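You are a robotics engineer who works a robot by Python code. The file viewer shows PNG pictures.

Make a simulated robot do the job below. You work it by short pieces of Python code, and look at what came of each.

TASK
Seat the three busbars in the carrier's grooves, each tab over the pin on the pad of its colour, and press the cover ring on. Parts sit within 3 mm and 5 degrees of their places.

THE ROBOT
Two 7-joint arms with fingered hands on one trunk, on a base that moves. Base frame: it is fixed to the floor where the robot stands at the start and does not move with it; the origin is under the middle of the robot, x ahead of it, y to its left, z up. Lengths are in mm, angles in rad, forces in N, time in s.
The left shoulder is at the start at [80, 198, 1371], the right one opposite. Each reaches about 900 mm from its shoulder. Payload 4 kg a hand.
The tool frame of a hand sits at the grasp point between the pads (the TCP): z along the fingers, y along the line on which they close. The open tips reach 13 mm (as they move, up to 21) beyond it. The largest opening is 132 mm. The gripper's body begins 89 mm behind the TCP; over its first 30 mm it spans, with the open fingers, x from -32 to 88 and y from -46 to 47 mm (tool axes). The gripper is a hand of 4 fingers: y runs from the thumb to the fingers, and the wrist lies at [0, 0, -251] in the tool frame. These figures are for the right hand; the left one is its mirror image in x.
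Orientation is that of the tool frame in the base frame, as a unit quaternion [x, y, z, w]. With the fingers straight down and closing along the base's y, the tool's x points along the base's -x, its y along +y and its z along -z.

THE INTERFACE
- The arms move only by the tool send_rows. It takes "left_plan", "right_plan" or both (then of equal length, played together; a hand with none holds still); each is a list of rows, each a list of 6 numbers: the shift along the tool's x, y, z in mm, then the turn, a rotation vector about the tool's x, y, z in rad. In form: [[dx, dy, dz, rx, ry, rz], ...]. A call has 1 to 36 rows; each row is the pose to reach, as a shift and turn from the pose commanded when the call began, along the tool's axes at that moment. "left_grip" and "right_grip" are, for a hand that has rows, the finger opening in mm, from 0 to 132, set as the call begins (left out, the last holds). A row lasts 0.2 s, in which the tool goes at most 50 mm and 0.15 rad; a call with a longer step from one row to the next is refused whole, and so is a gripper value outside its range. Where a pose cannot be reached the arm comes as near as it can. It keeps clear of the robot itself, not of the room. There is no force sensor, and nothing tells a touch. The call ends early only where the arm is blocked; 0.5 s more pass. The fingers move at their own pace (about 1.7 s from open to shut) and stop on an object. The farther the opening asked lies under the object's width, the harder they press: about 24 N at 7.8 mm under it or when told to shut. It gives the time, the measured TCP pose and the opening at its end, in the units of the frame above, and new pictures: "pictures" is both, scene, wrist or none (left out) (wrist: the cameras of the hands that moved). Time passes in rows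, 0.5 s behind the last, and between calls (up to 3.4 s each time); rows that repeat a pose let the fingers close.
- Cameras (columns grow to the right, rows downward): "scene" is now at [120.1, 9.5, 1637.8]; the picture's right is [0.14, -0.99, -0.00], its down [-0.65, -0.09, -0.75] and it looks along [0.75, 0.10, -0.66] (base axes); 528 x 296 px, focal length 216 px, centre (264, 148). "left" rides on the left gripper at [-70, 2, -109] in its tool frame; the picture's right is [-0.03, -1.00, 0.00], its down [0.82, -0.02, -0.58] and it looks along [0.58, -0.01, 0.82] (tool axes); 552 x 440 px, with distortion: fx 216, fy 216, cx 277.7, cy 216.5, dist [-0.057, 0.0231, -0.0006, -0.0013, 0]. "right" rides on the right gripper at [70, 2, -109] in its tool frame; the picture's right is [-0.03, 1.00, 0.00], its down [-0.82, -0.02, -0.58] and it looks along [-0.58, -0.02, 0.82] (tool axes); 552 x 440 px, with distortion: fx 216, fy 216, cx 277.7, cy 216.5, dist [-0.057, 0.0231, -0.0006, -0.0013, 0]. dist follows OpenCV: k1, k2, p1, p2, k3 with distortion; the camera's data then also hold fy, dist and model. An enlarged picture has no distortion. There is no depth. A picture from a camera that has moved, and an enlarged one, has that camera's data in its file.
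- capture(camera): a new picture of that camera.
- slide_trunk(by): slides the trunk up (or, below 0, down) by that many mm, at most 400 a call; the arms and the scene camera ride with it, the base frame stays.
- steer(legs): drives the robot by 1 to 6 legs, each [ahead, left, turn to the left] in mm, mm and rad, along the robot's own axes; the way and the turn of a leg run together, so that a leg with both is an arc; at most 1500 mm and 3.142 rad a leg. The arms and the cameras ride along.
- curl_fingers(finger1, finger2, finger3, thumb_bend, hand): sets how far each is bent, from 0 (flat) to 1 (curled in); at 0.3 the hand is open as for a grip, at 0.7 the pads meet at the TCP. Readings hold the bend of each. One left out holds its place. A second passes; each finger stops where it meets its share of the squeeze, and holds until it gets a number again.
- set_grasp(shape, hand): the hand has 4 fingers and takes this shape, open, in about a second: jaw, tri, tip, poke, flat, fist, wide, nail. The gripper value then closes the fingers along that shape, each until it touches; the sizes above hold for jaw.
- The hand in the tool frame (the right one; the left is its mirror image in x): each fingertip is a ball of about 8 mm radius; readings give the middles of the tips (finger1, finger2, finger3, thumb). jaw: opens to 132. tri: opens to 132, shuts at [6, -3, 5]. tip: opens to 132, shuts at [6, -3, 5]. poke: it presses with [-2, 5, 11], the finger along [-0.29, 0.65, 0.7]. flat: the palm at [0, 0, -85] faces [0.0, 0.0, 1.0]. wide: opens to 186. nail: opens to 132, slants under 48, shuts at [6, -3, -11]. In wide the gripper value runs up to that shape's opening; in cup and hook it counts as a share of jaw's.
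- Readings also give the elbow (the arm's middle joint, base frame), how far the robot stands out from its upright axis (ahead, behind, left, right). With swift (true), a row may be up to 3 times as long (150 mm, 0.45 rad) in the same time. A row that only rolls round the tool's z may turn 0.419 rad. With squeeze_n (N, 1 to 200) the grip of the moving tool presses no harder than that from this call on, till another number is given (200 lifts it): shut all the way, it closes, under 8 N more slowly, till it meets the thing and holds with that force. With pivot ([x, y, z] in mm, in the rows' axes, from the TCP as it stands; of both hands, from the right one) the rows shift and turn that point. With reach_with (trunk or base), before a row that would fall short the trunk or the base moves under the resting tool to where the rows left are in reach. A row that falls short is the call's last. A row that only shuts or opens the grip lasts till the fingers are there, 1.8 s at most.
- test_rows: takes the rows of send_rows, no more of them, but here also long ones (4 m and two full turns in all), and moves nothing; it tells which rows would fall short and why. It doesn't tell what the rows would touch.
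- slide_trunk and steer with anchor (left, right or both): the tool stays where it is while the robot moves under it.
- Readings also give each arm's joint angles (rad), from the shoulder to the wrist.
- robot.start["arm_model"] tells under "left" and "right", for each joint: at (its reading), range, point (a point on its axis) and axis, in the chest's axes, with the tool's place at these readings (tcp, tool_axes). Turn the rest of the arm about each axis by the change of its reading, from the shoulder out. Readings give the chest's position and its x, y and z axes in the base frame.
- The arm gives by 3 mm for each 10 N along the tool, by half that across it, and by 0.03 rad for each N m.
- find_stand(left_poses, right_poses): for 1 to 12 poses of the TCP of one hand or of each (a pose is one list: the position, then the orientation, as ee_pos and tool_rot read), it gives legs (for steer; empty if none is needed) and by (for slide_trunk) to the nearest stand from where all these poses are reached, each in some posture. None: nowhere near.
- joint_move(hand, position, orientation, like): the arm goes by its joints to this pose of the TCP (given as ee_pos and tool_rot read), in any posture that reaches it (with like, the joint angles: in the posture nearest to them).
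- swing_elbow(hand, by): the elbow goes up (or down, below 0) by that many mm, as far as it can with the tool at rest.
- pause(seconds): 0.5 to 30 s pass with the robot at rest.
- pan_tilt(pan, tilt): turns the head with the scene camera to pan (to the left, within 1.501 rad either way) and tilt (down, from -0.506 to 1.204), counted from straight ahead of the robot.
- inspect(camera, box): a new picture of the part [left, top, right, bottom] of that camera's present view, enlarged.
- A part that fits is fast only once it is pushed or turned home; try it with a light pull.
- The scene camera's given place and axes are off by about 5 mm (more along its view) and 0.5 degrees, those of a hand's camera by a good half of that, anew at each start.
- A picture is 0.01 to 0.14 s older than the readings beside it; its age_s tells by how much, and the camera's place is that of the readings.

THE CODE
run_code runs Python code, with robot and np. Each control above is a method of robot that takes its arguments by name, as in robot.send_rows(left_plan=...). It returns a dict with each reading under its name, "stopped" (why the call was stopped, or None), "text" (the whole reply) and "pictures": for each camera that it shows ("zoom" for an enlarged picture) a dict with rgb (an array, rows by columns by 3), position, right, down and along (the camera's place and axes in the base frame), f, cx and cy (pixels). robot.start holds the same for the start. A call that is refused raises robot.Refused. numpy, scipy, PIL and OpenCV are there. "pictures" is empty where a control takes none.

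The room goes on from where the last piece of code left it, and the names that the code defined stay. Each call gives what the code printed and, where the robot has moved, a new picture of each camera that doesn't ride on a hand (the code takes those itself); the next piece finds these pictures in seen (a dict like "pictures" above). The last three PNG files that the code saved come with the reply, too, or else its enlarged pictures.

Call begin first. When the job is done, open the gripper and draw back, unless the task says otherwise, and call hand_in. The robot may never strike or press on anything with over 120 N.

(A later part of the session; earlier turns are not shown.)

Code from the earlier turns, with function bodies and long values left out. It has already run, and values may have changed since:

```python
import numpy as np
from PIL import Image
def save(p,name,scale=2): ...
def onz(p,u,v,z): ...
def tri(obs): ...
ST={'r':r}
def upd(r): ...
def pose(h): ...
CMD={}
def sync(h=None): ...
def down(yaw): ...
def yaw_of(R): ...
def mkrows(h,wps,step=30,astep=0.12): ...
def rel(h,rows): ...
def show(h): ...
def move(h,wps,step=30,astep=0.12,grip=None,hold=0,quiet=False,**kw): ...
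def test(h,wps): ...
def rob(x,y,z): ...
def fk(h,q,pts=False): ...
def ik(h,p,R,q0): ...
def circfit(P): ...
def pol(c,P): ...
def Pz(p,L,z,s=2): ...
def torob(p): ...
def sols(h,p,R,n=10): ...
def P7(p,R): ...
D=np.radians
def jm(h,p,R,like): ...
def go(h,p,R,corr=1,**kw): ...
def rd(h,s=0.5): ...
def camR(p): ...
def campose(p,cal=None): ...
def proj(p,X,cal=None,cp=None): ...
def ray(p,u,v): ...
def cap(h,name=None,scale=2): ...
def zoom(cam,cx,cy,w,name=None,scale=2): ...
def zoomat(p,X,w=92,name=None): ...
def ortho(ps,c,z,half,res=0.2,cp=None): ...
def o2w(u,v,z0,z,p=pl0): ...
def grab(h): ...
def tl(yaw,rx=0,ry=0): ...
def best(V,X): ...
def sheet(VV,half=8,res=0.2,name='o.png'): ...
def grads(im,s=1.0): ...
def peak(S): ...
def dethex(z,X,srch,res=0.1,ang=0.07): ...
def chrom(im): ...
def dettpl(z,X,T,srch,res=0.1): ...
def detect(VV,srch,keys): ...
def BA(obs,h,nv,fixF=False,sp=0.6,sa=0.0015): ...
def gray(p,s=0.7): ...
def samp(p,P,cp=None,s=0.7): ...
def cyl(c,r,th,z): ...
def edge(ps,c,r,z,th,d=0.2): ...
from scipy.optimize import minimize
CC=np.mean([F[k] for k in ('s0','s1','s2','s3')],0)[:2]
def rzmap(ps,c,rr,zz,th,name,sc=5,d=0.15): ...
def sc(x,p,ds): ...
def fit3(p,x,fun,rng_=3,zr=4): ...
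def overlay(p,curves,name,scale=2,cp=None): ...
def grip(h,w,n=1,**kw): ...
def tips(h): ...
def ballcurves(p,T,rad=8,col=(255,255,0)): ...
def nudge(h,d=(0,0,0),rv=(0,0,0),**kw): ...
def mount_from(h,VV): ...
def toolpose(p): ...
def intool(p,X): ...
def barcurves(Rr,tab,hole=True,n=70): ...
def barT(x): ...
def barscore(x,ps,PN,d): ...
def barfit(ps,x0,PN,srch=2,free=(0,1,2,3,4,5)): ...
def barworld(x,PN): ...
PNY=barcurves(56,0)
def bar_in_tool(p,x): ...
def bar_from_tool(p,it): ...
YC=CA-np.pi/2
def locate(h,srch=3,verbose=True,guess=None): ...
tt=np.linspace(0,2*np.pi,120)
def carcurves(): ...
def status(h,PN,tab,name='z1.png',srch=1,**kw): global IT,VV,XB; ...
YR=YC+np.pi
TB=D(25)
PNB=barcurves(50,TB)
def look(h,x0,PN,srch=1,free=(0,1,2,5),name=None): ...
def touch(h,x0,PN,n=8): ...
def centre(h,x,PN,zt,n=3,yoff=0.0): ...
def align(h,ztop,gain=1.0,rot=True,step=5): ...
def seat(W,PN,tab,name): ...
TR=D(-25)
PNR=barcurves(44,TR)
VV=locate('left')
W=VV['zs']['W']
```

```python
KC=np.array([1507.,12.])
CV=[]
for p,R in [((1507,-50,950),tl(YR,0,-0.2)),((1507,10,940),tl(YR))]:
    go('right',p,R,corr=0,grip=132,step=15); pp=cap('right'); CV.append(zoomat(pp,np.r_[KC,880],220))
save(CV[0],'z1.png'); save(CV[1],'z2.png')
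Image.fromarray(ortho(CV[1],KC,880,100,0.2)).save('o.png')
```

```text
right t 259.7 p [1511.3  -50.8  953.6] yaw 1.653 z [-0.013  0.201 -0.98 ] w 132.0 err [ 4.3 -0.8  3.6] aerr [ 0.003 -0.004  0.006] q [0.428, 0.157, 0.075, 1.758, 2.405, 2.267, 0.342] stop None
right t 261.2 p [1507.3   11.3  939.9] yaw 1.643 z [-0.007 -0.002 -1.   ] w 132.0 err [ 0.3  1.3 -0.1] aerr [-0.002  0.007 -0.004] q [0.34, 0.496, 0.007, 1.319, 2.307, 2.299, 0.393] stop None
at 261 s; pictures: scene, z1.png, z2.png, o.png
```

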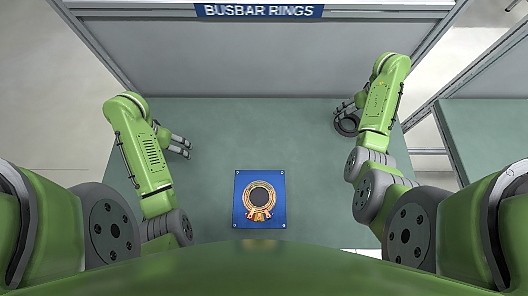

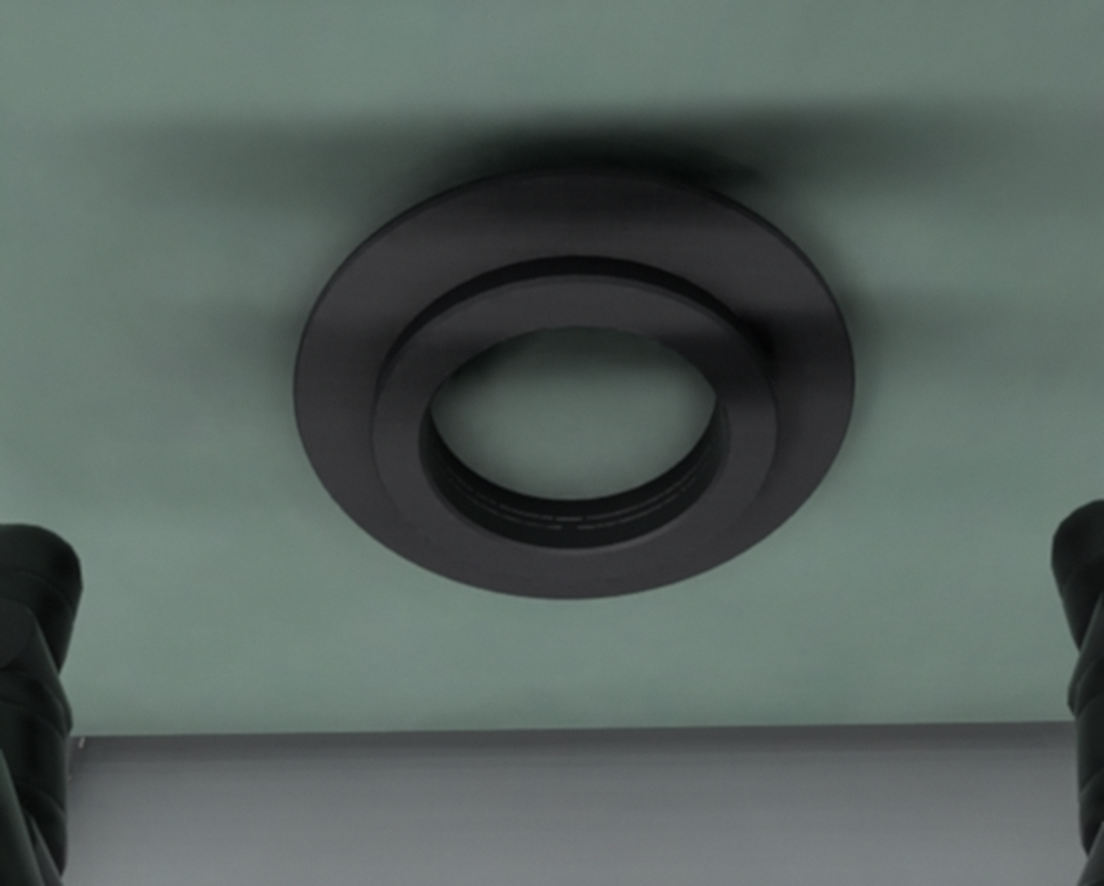

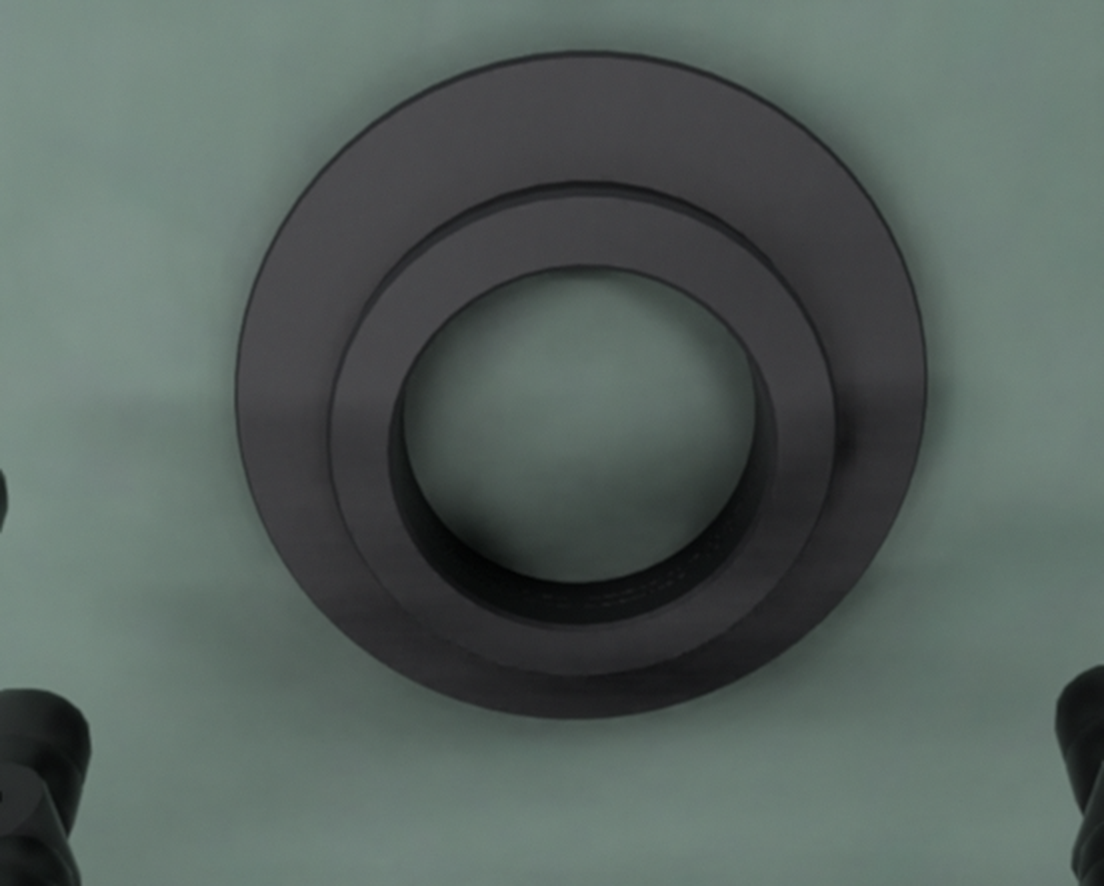

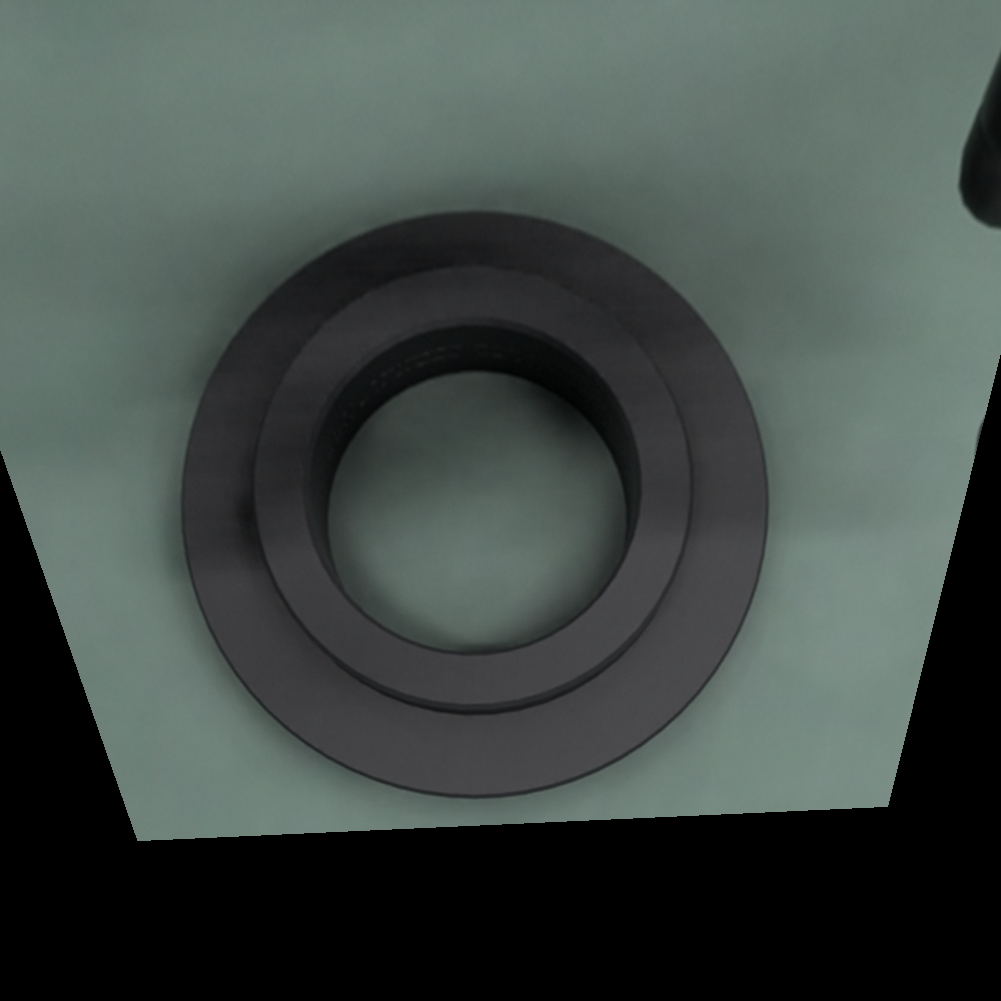

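```python
for p,R in [((1455,-5,935),tl(YR)),((1550,-5,935),tl(YR)),((1503,-20,930),tl(YR))]:
    go('right',p,R,corr=0,step=15); pp=cap('right'); CV.append(zoomat(pp,np.r_[KC,880],230))
t72=np.linspace(0,2*np.pi,90,endpoint=False)
# outer silhouette: fit shared radius/height, per-view xy
def so(x,p,r_,z,d): return -edge([p],x,r_,z,t72,d)
def fitxy(p,c0,r_,z):
    b=min((so(c0+[dx,dy],p,r_,z,0.7),dx,dy) for dx in np.arange(-4,4.1,1) for dy in np.arange(-8,8.1,1)); x=c0+b[1:]
    s=minimize(so,x,args=(p,r_,z,0.3),method='Nelder-Mead',options=dict(initial_simplex=x+np.array([[0,0],[.5,0],[0,.5]]),xatol=0.02)); return s.x,-s.fun
for z in (872,874,876,878):
    r_=58.7*(1052-z)/(1052-880); res=[fitxy(p,np.array([1502,11+(880-z)*0.4]),r_,z) for p in CV]
    print(z,round(r_,1),np.array([q[0] for q in res]).round(1).tolist(),np.round([q[1] for q in res],2))
```

```text
right t 262.5 p [1454.3   -4.2  933.9] yaw 1.643 z [ 0.003  0.    -1.   ] w 132.0 err [-0.7  0.8 -1.1] aerr [ 0.    -0.003 -0.004] q [0.234, 0.389, 0.037, 1.428, 2.264, 2.347, 0.464] stop None
right t 264.5 p [1548.3   -7.2  934.4] yaw 1.643 z [ 0.001 -0.001 -1.   ] w 132.0 err [-1.7 -2.2 -0.6] aerr [-0.001 -0.001 -0.004] q [0.429, 0.469, 0.028, 1.314, 2.314, 2.279, 0.316] stop None
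right t 266.4 p [1504.3  -19.8  932. ] yaw 1.651 z [-0.001 -0.001 -1.   ] w 132.0 err [1.3 0.2 2. ] aerr [-0.001  0.001  0.005] q [0.347, 0.37, 0.059, 1.415, 2.274, 2.337, 0.351] stop None
872 61.4 [[1501.9, 12.6], [1501.4, 14.4], [1502.1, 15.4], [1501.5, 13.4], [1501.3, 15.2]] [0.56 0.85 0.68 0.48 0.8 ]
874 60.7 [[1502.0, 10.8], [1501.5, 13.6], [1501.6, 14.4], [1503.6, 12.9], [1501.4, 14.0]] [0.56 0.86 0.69 0.48 0.79]
876 60.1 [[1502.2, 9.1], [1501.7, 12.8], [1501.1, 13.3], [1502.7, 11.3], [1501.5, 12.8]] [0.55 0.86 0.69 0.47 0.78]
878 59.4 [[1502.4, 7.3], [1501.8, 12.0], [1500.6, 12.3], [1504.9, 10.9], [1501.6, 11.6]] [0.55 0.86 0.69 0.47 0.77]
at 266 s; pictures: scene, 639_zoom.png, 642_zoom.png, 645_zoom.png
```

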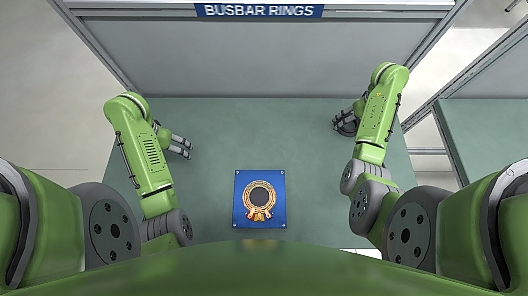

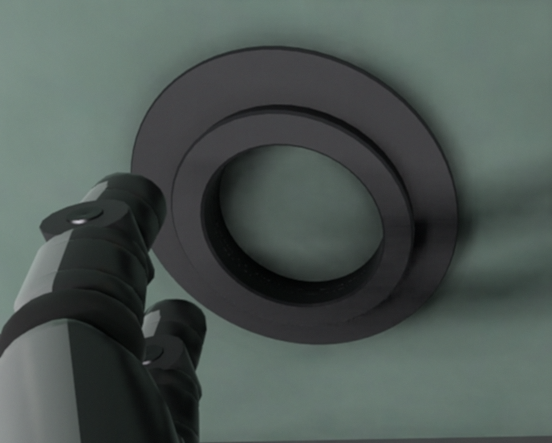

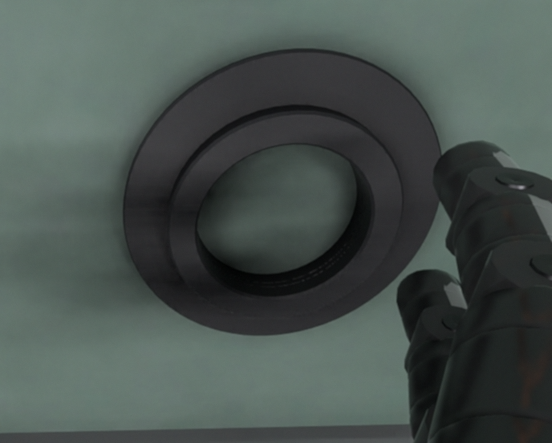

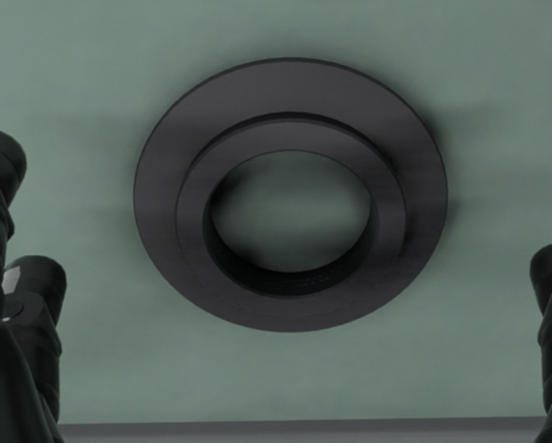

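```python
KC=np.array([1501.6,13.9])
for p in CV: p['rgb0']=p['rgb'].copy(); p['rgb']=np.clip(255*(p['rgb0']/160.)**0.7,0,255).astype(np.uint8); p.pop('g0.7',None)
for i in (1,2,4):
    p=CV[i]; c_,s=fitxy(p,KC,60.7,874); o,R=campose(p); p['fix']=(o+np.r_[KC-c_,0],R)
M=rzmap([CV[i] for i in (1,2,4)],KC,np.arange(28,64,0.1),np.arange(858,892,0.25),t72,'o.png',d=0.25)
cur=[(cyl(KC,60.7,t72,874),(255,0,0)),(cyl(KC,43.5,t72,882),(0,255,0)),(cyl(KC,43.5,t72,875),(0,255,255)),(cyl(KC,32.5,t72,882),(0,255,0)),(cyl(KC,32.5,t72,864.3),(255,255,0))]
overlay(CV[4],cur,'z1.png'); overlay(CV[0],cur,'z2.png')
```

```text
[(0.85, 60.7, 874.0), (0.73, 59.9, 875.2), (0.63, 33.2, 883.0), (0.55, 32.1, 882.0), (0.54, 32.1, 866.0), (0.53, 42.7, 883.2), (0.43, 43.9, 877.2), (0.42, 28.6, 871.5), (0.41, 43.7, 882.2), (0.38, 34.8, 861.2), (0.37, 41.8, 869.5), (0.37, 35.9, 859.8), (0.34, 41.2, 867.5), (0.34, 31.4, 885.5), (0.33, 45.3, 890.8), (0.33, 37.9, 858.0), (0.33, 37.4, 858.0), (0.32, 46.0, 889.8), (0.32, 29.5, 887.2), (0.32, 28.7, 888.5)]
at 266 s; pictures: o.png, z1.png, z2.png
```

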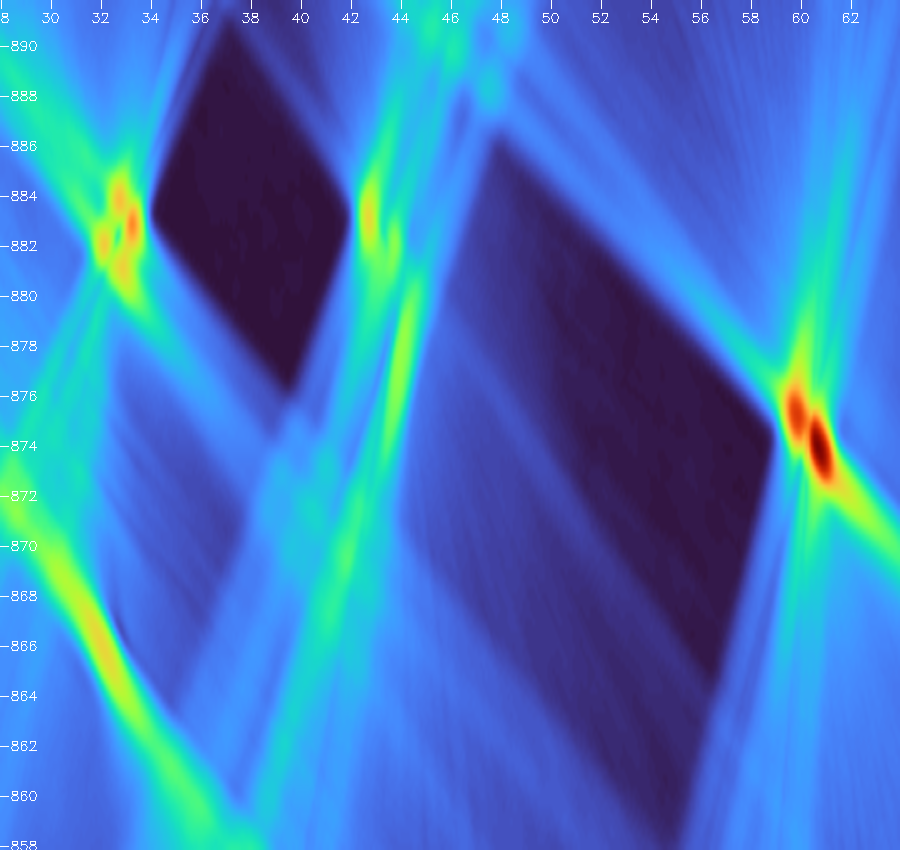

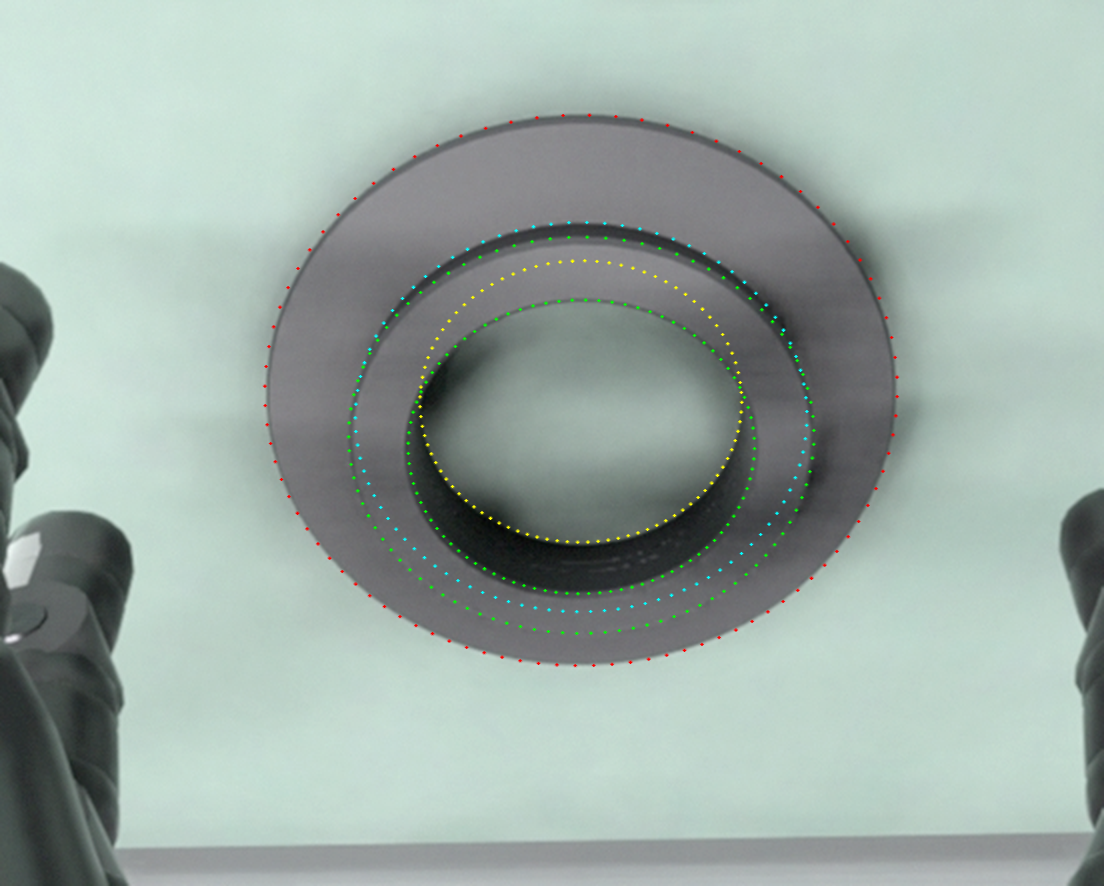

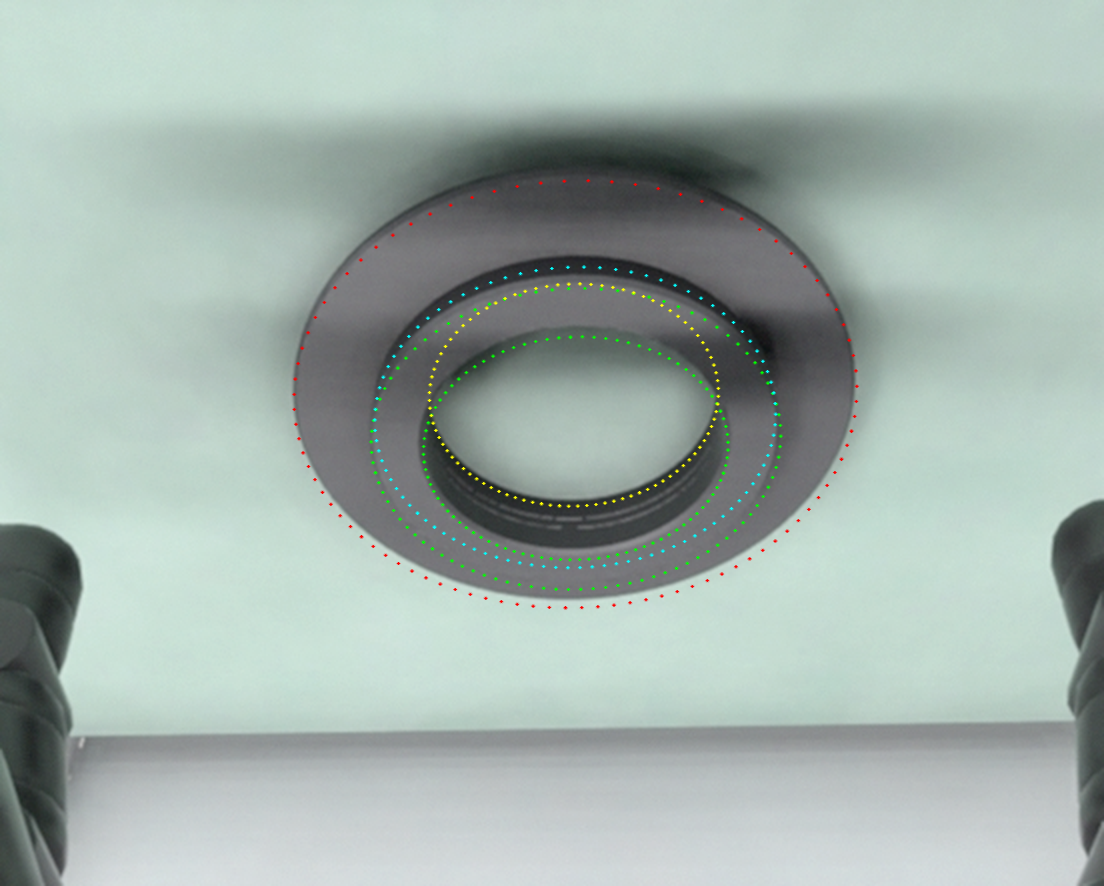

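```python
def boost(p):
    if 'rgb0' not in p:
        p['rgb0']=p['rgb'].copy(); p['rgb']=np.clip(255*(p['rgb0']/200.)**0.6,0,255).astype(np.uint8); p.pop('g0.7',None)
    return p
def covermodel():
    E=[]
    for r_,z,a0,a1,n in ((60.7,0,-180,180,90),(59.9,1.2,-110,110,40),(33.2,9,-180,180,50),(42.7,9.2,-100,100,36),(32.1,8,-50,50,16),(32.2,-8.4,115,245,30)):
        t=D(np.linspace(a0,a1,n,endpoint=False)); N=np.c_[np.cos(t),np.sin(t),0*t]; E.append((r_*N+[0,0,z],N))
    return np.vstack([e[0] for e in E]),np.vstack([e[1] for e in E])
PNK=covermodel()
def lookc(x0,srch=1,free=(0,1,2),name=None,h='right'):
    zw=boost(zoom(h,276,160,340)); x,s=barfit([zw],x0,PNK,srch,free); x[5]=x0[5]; it=bar_in_tool(zw,x)
    print('cmd z %.1f'%CMD[h][0][2],'fit',x.round(3),'score %.2f'%s,'in tool',it[0].round(2),'tipz',[t[2] for t in ST['r'][h+'_fingertips']])
    if name: overlay(zw,[(barworld(x,PNK),(255,0,0))],name)
    return x,it
go('right',np.r_[KC,908],down(YR),corr=0,step=10)
x,it=lookc(np.r_[KC,874,0,0,YC],2)
p,R=pose('right'); nudge('right',R.apply(it[0]-[0,0,12]),step=6,hold=2); x,it=lookc(x)
p,R=pose('right'); nudge('right',R.apply(it[0]-[0,0,3.5]),step=4,hold=2); x,it=lookc(x,name='z1.png')
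```

```text
right t 267.8 p [1501.2   16.3  906. ] yaw 1.643 z [-0.     0.003 -1.   ] w 132.0 err [-0.4  2.4 -2. ] aerr [ 0.003  0.    -0.004] q [0.325, 0.51, -0.024, 1.232, 2.412, 2.122, 0.518] stop None
cmd z 908.0 fit [1500.941   13.711  873.332    0.       0.      -1.495] score 0.43 in tool [ 2.16 -0.04 34.16] tipz [6.0, 4.3, 5.8, 6.0]
right t 269.1 p [1500.3   13.8  886.2] yaw 1.643 z [-0.     0.003 -1.   ] w 132.0 err [-1.5  2.   0.4] aerr [ 0.003  0.    -0.004] q [0.326, 0.515, -0.054, 1.192, 2.468, 2.023, 0.571] stop None
cmd z 885.8 fit [1502.021   14.504  872.792    0.       0.      -1.495] score 0.47 in tool [-0.54 -0.28 12.49] tipz [6.0, 4.3, 5.8, 6.0]
right t 270.3 p [1501.1   13.7  876. ] yaw 1.643 z [-0.002  0.004 -1.   ] w 132.0 err [-0.9  1.3 -0.8] aerr [ 0.004  0.002 -0.004] q [0.325, 0.531, -0.072, 1.157, 2.498, 1.969, 0.602] stop None
cmd z 876.8 fit [1501.489   14.664  872.696    0.       0.      -1.495] score 0.49 in tool [ 1.08 -0.62  2.39] tipz [6.0, 4.3, 5.8, 6.0]
at 270 s; pictures: scene, z1.png
```

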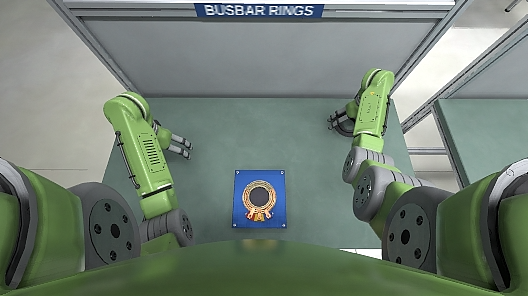

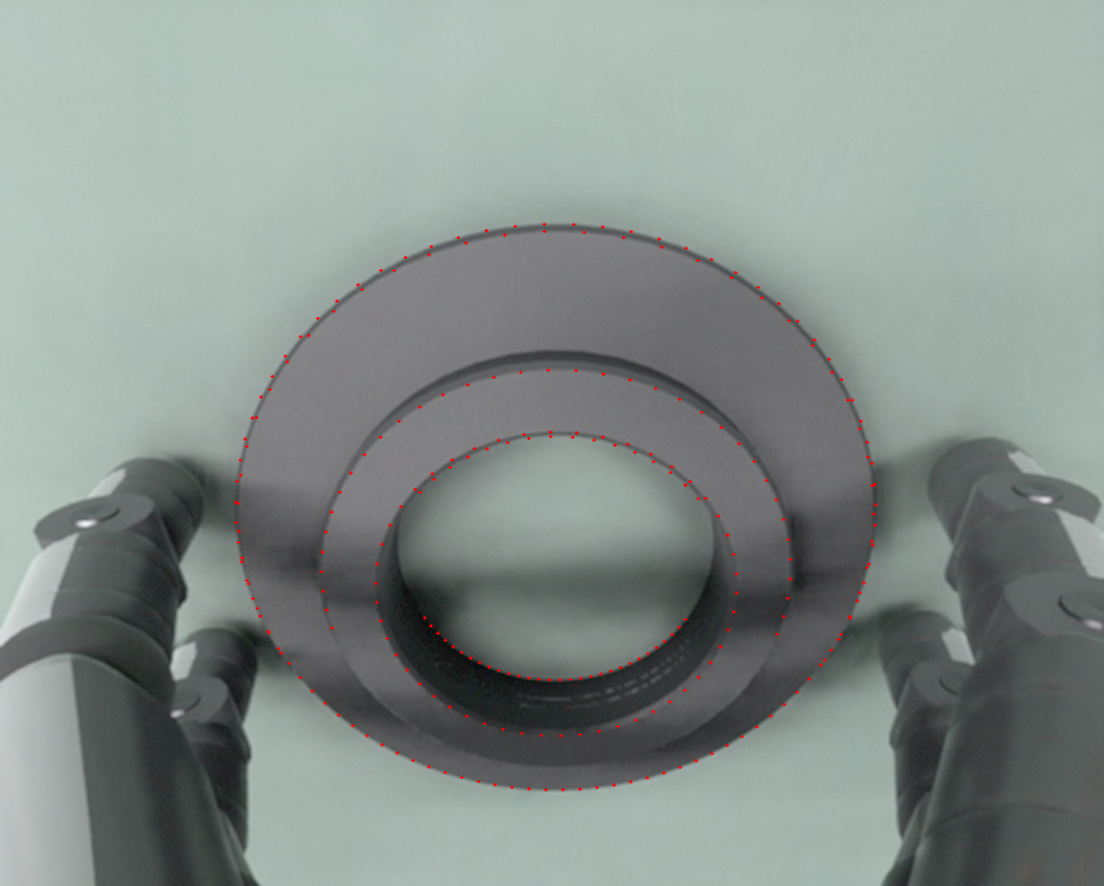

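```python
grip('right',122)
p,R=pose('right'); nudge('right',R.apply([0.8,-0.5,0]),hold=1,quiet=True)
x,it=lookc(x,0); a=it[0][2]-CMD['right'][0][2]
for i in range(4):
    nudge('right',(0,0,-1.2),hold=1,quiet=True); x,it=lookc(x,1)
    if it[0][2]-CMD['right'][0][2]-a>1.3: break
```

```text
grip 122 -> 120.4 [[18.0, 63.2, 8.4], [-18.2, 64.2, 6.7], [-18.3, -64.7, 7.2], [19.2, -65.5, 7.0]] [0.36, 0.36, 0.35, 0.34] p [1501.0, 13.7, 876.1] None
cmd z 876.8 fit [1500.49    11.856  873.506    0.       0.      -1.495] score 0.50 in tool [1.35 0.67 2.59] tipz [5.3, 5.3, 5.2, 5.5]
cmd z 875.6 fit [1501.611   12.415  872.649    0.       0.      -1.495] score 0.48 in tool [1.58 0.83 1.74] tipz [5.3, 5.3, 5.2, 5.5]
cmd z 874.4 fit [1500.716   11.534  874.348    0.       0.      -1.495] score 0.50 in tool [1.67 1.12 0.87] tipz [5.3, 5.3, 5.2, 5.5]
cmd z 873.2 fit [1501.876   12.828  872.976    0.       0.      -1.495] score 0.49 in tool [ 1.89  1.48 -0.14] tipz [5.3, 5.3, 5.2, 5.5]
cmd z 872.0 fit [1501.929   12.795  872.909    0.       0.      -1.495] score 0.50 in tool [ 2.01  1.06 -0.43] tipz [5.3, 5.3, 5.2, 5.5]
at 274 s; pictures: scene, 660_zoom.png, 662_zoom.png, 664_zoom.png
```

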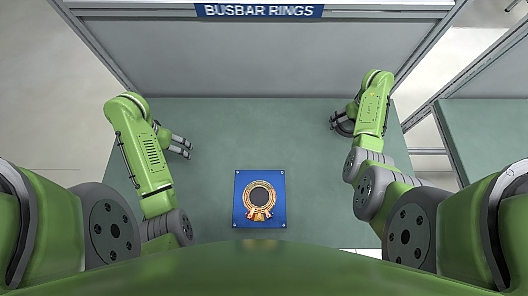

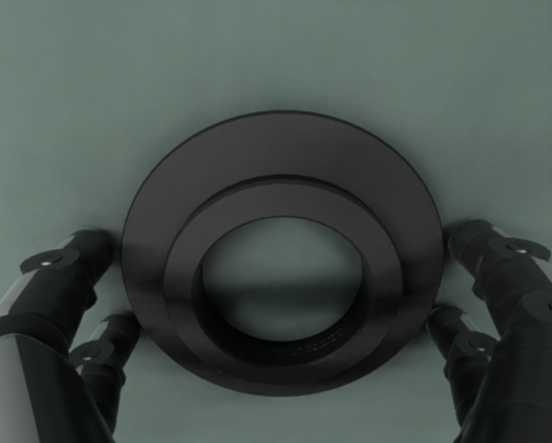

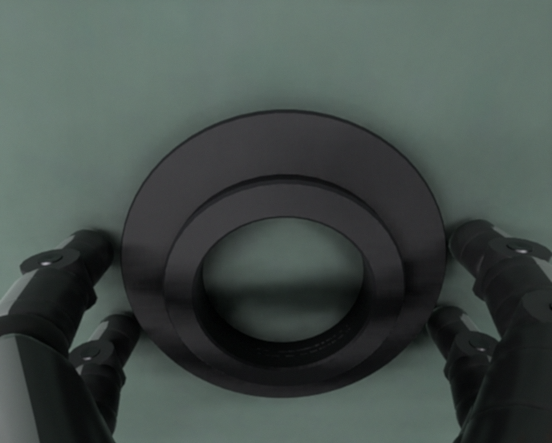

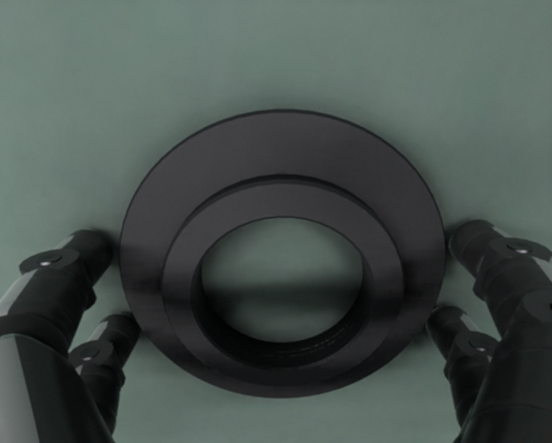

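```python
p,R=pose('right'); nudge('right',R.apply([1.2,0.8,0])+[0,0,1.8],hold=2,quiet=True); x,it=lookc(x,1)
grip('right',107,squeeze_n=14,n=2)
TILT=(0,1,2,3,4)
x,it=lookc(x,2,TILT)
nudge('right',(0,0,5),step=2.5,hold=2)
x,it=lookc(bar_from_tool(zoom('right',276,160,340),it),1,TILT,name='z1.png'); print(ST['r']['right_fingertips'])
```

```text
cmd z 873.8 fit [1501.012   12.699  872.306    0.       0.      -1.495] score 0.49 in tool [ 0.44 -0.13  0.04] tipz [5.3, 5.3, 5.2, 5.5]
grip 107 -> 112.4 [[18.6, 62.8, 5.2], [-17.6, 63.2, 4.1], [-18.5, -63.8, 6.0], [18.7, -64.1, 5.0]] [0.37, 0.37, 0.36, 0.36] p [1501.9, 12.4, 873.7] None
cmd z 873.8 fit [1500.522   11.856  872.434    0.016   -0.      -1.495] score 0.50 in tool [0.84 0.53 0.31] tipz [5.2, 4.1, 6.0, 5.0]
right t 277.0 p [1502.    10.8  877.6] yaw 1.643 z [-0.002  0.004 -1.   ] w 112.0 err [ 0.1  0.4 -1.2] aerr [ 0.004  0.002 -0.004] q [0.328, 0.511, -0.061, 1.182, 2.485, 1.991, 0.586] stop None
cmd z 878.8 fit [1500.165   10.769  877.43     0.015    0.001   -1.495] score 0.48 in tool [0.85 0.7  0.92] tipz [6.4, 6.0, 6.0, 6.3]
[[18.4, 63.0, 6.4], [-17.8, 63.0, 6.0], [-18.5, -63.8, 6.0], [18.6, -63.5, 6.3]]
at 277 s; pictures: scene, z1.png
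```

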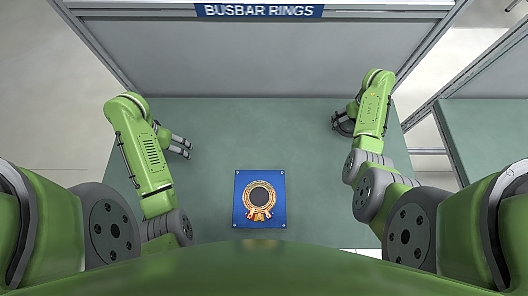

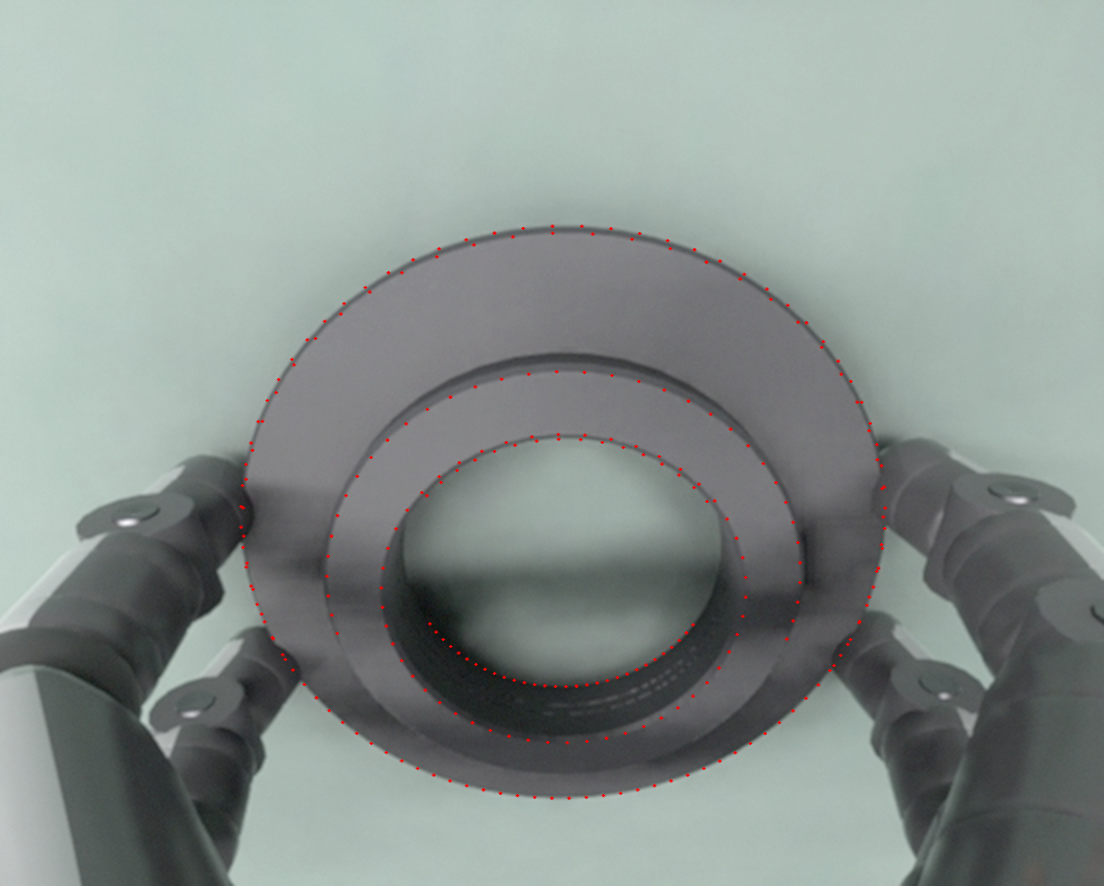

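```python
W=VV['zs']['W']
for r_,z in ((36,892.2),(39.5,893.2),(61.1,883.5)):
    s=minimize(lambda c:-edge([W],c,r_,z,t72,0.2),CC,method='Nelder-Mead',options=dict(initial_simplex=CC+np.array([[0,0],[.3,0],[0,.3]]),xatol=0.01)); print(r_,(s.x-CC).round(2),round(s.fun,2))
    if r_==36: HC=s.x.copy()
upd(robot.pause(seconds=3))
x,it2=lookc(bar_from_tool(zoom('right',276,160,340),it),1,TILT)
if abs(it2[0][2]-it[0][2])<0.4:
    IT=it2
    nudge('right',(0,0,15),step=4,quiet=True)
    sync('right'); move('right',[((1300,-150,905),down(YR)),((1240,-220,935),down(YR)),(np.r_[CC,935],down(YR))],step=13,astep=0.05)
def cstatus(name='z1.png',srch=1,free=TILT):
    global IT,XB,VK
    VK=locate('right'); W=boost(VK['zs']['W']); x0=bar_from_tool(W,IT); x0[5]=YC
    XB,s=barfit([W],x0,PNK,srch,free); XB[5]=YC; IT=bar_in_tool(W,XB)
    bot=XB[:3]+barT(XB).apply([0,0,-8.5])
    print('cover dxy',(XB[:2]-HC).round(2),'ref z %.2f'%XB[2],'tilt',XB[3:5].round(4),'bottom dxy',(bot[:2]-HC).round(2),'score %.2f'%s,'intool',IT[0].round(2),'cmd',CMD['right'][0].round(1),'tcp',toolpose(W)[0].round(1))
    overlay(W,[(cyl(HC,36,tt,892.2),(0,255,0)),(barworld(XB,PNK),(255,0,0))],name)
LK=['s0','s1','s2','s3','c0','c1','c2','c3','c4','c5']
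cstatus()
```

```text
36 [-0.48 -0.03] -0.8
39.5 [-0.35 -0.1 ] -0.71
61.1 [-0.43 -0.11] -0.68
cmd z 878.8 fit [1500.436   11.     877.25     0.015   -0.      -1.495] score 0.47 in tool [0.82 0.72 0.89] tipz [6.4, 6.0, 6.0, 6.3]
right t 290.1 p [1155.9 -320.6  934.6] yaw 1.651 z [ 0.002 -0.004 -1.   ] w 112.0 err [ 0.1  0.6 -0.4] aerr [-0.004 -0.002  0.005] q [-0.906, -0.262, 0.147, 2.101, 2.049, 2.635, 1.377] stop None
loc [ 0.214  0.248  0.026  0.001 -0.001 -0.   ] {'s0': 0.2, 's1': 0.2, 's2': 0.3, 's3': 0.2, 'c0': 1.2, 'c1': 0.8, 'c2': 1.0, 'c3': 1.9}
cover dxy [-0.65 -0.61] ref z 934.51 tilt [ 0.0101 -0.0003] bottom dxy [-0.65 -0.53] score 0.52 intool [0.82 0.7  0.92] cmd [1155.8 -321.2  935. ] tcp [1155.3 -321.   935.4]
at 290 s; pictures: scene, z1.png
```

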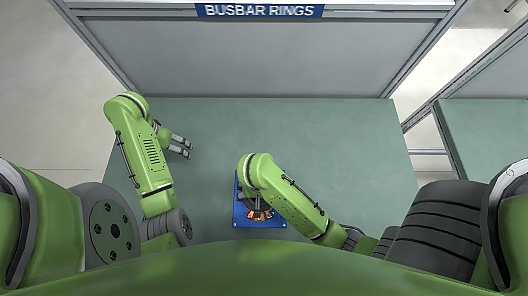

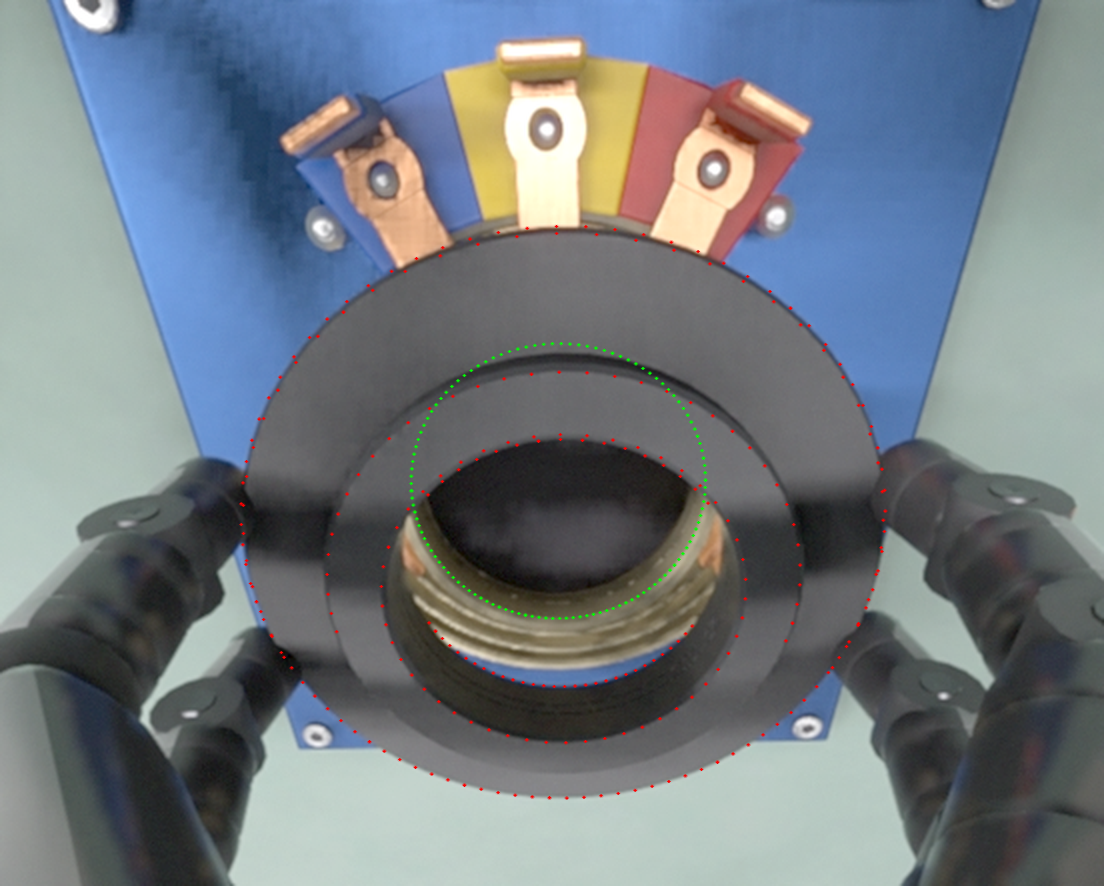

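```python
def calign(z,gain=1.0,step=5):
    bot=XB[:3]+barT(XB).apply([0,0,-8.5]); nudge('right',np.r_[gain*(HC+[0,-0.15]-bot[:2]),z-XB[2]],step=step,hold=2,quiet=True)
calign(912); cstatus()
calign(904.5,step=3); cstatus()
```

```text
loc [ 0.052 -0.701 -0.547  0.001 -0.     0.001] {'s0': 0.4, 's1': 0.3, 's2': 0.4, 'c0': 1.1, 'c1': 1.1, 'c2': 0.9, 'c3': 2.8}
cover dxy [ 0.64 -0.61] ref z 912.18 tilt [ 0.0111 -0.0016] bottom dxy [ 0.65 -0.51] score 0.45 intool [0.95 0.64 1.  ] cmd [1156.4 -320.8  912.5] tcp [1156.5 -320.8  913.2]
loc [ 0.835 -0.325 -0.233  0.001 -0.001 -0.002] {'s0': 0.5, 's1': 0.4, 's2': 0.3, 'c0': 1.2, 'c1': 0.9, 'c2': 1.5, 'c3': 2.8}
cover dxy [-0.34 -0.17] ref z 903.65 tilt [ 0.0036 -0.0044] bottom dxy [-0.3  -0.13] score 0.43 intool [0.89 0.67 0.96] cmd [1155.8 -320.5  904.8] tcp [1155.6 -320.4  904.6]
at 293 s; pictures: scene, z1.png
```

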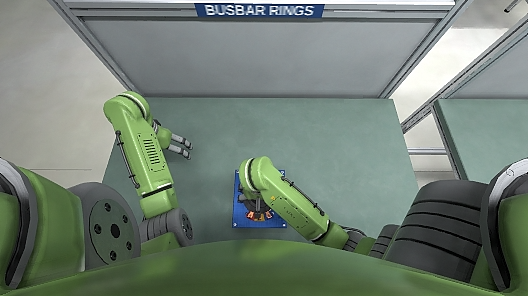

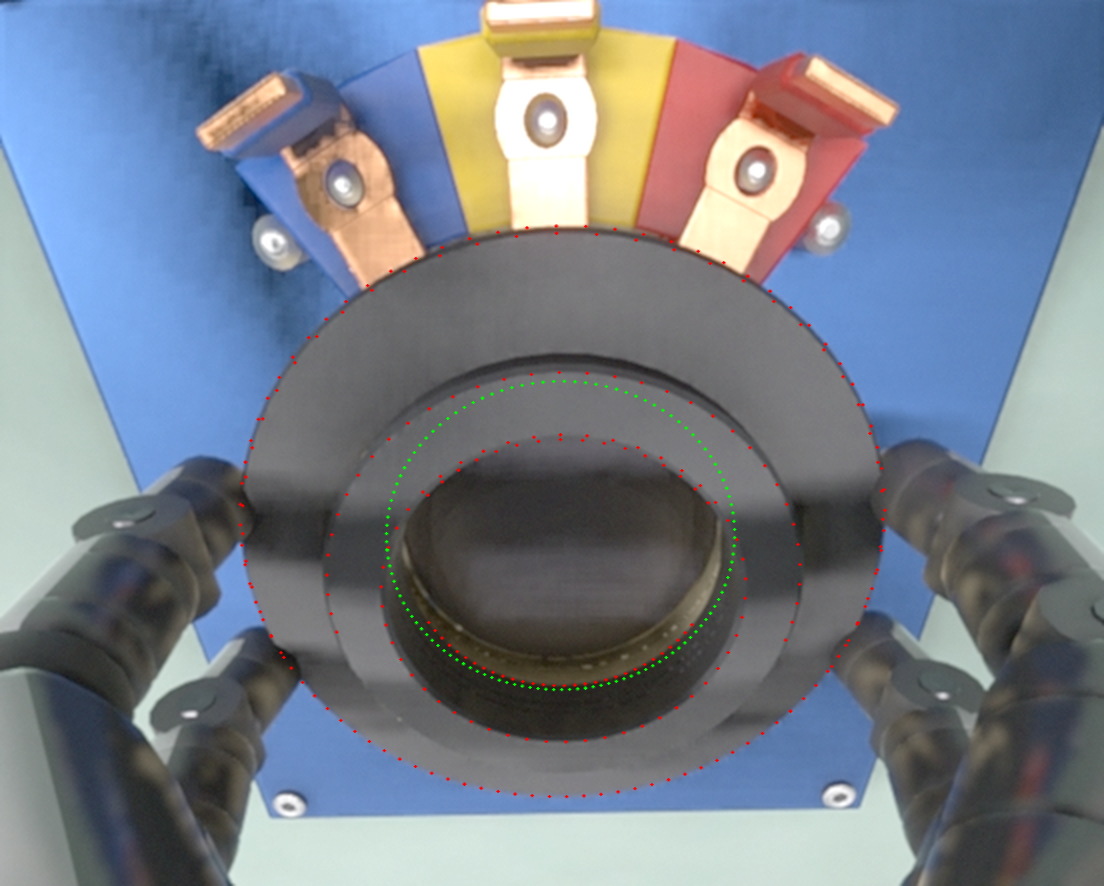

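```python
for i in range(5):
    zprev=XB[2]; calign(XB[2]-2,gain=0.5,step=1); cstatus()
    if zprev-XB[2]<0.7 or IT[0][2]<0.3: break
```

```text
loc [ 0.558  0.096  0.801  0.002  0.001 -0.   ] {'s0': 0.5, 's1': 0.5, 's2': 0.3, 'c0': 0.5, 'c1': 1.0, 'c2': 2.1, 'c3': 2.3}
cover dxy [-0.14 -0.39] ref z 901.53 tilt [ 0.0049 -0.0049] bottom dxy [-0.09 -0.35] score 0.41 intool [0.9  0.62 0.95] cmd [1155.9 -320.5  902.8] tcp [1155.7 -320.7  902.5]
loc [-0.019  0.088 -0.004  0.002 -0.     0.002] {'s0': 0.4, 's1': 0.3, 's2': 0.7, 'c0': 0.6, 'c1': 1.8, 'c2': 1.2, 'c3': 2.5}
cover dxy [ 0.67 -0.16] ref z 900.86 tilt [ 0.0113 -0.0057] bottom dxy [ 0.72 -0.07] score 0.41 intool [1.26 0.67 0.61] cmd [1156.  -320.4  900.8] tcp [1156.5 -320.1  901.5]
at 296 s; pictures: scene, z1.png
```

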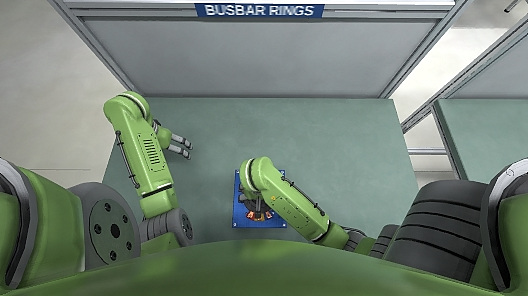

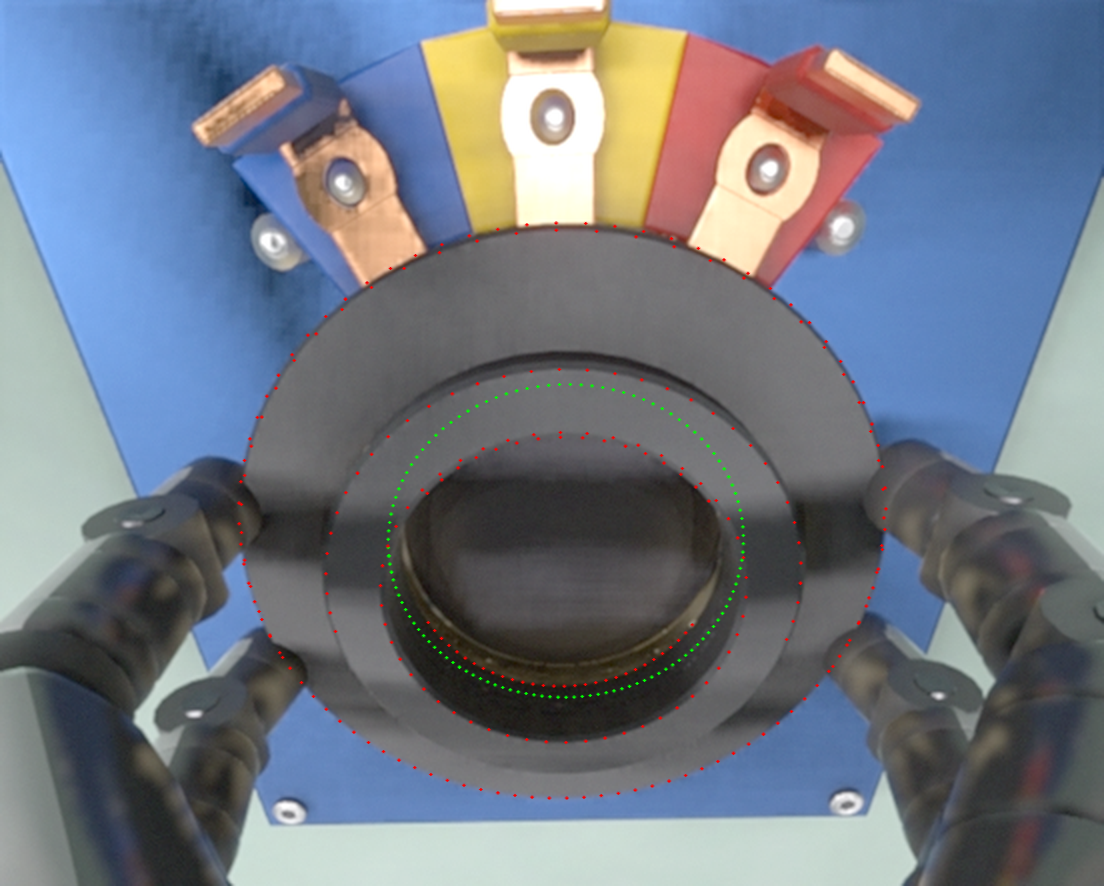

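```python
print(ST['r']['right_fingertips'],ST['r']['right_gripper_width'])
nudge('right',(-0.6,0,0),step=1,hold=2,quiet=True); cstatus()
nudge('right',(0,0,-1.2),step=1,hold=2,quiet=True); cstatus(); print(ST['r']['right_fingertips'],ST['r']['right_gripper_width'])
```

```text
[[18.1, 60.2, 5.9], [-18.6, 60.5, 6.7], [-17.7, -62.2, 5.2], [19.5, -62.4, 6.2]] 108.3
loc [-0.148  0.264  0.299  0.003 -0.001  0.   ] {'s0': 0.5, 's1': 0.4, 's2': 0.8, 'c0': 0.2, 'c1': 1.6, 'c2': 1.3, 'c3': 2.4}
cover dxy [-0.16 -0.42] ref z 899.99 tilt [ 0.0107 -0.0049] bottom dxy [-0.12 -0.33] score 0.41 intool [1.27 0.63 0.76] cmd [1155.4 -320.4  900.8] tcp [1155.7 -320.3  900.8]
loc [0.029 0.349 0.303 0.003 0.    0.   ] {'s0': 0.4, 's1': 0.6, 's2': 0.3, 'c0': 1.7, 'c1': 1.3, 'c2': 1.0, 'c3': 2.7}
cover dxy [-0.31 -0.47] ref z 899.43 tilt [ 0.0113 -0.0036] bottom dxy [-0.28 -0.37] score 0.42 intool [1.19 0.56 0.82] cmd [1155.4 -320.4  899.6] tcp [1155.4 -320.5  900.2]
[[18.0, 60.3, 5.6], [-17.4, 61.6, 6.2], [-17.7, -62.2, 5.2], [18.5, -61.9, 5.5]] 109.5
at 298 s; pictures: scene, z1.png
```

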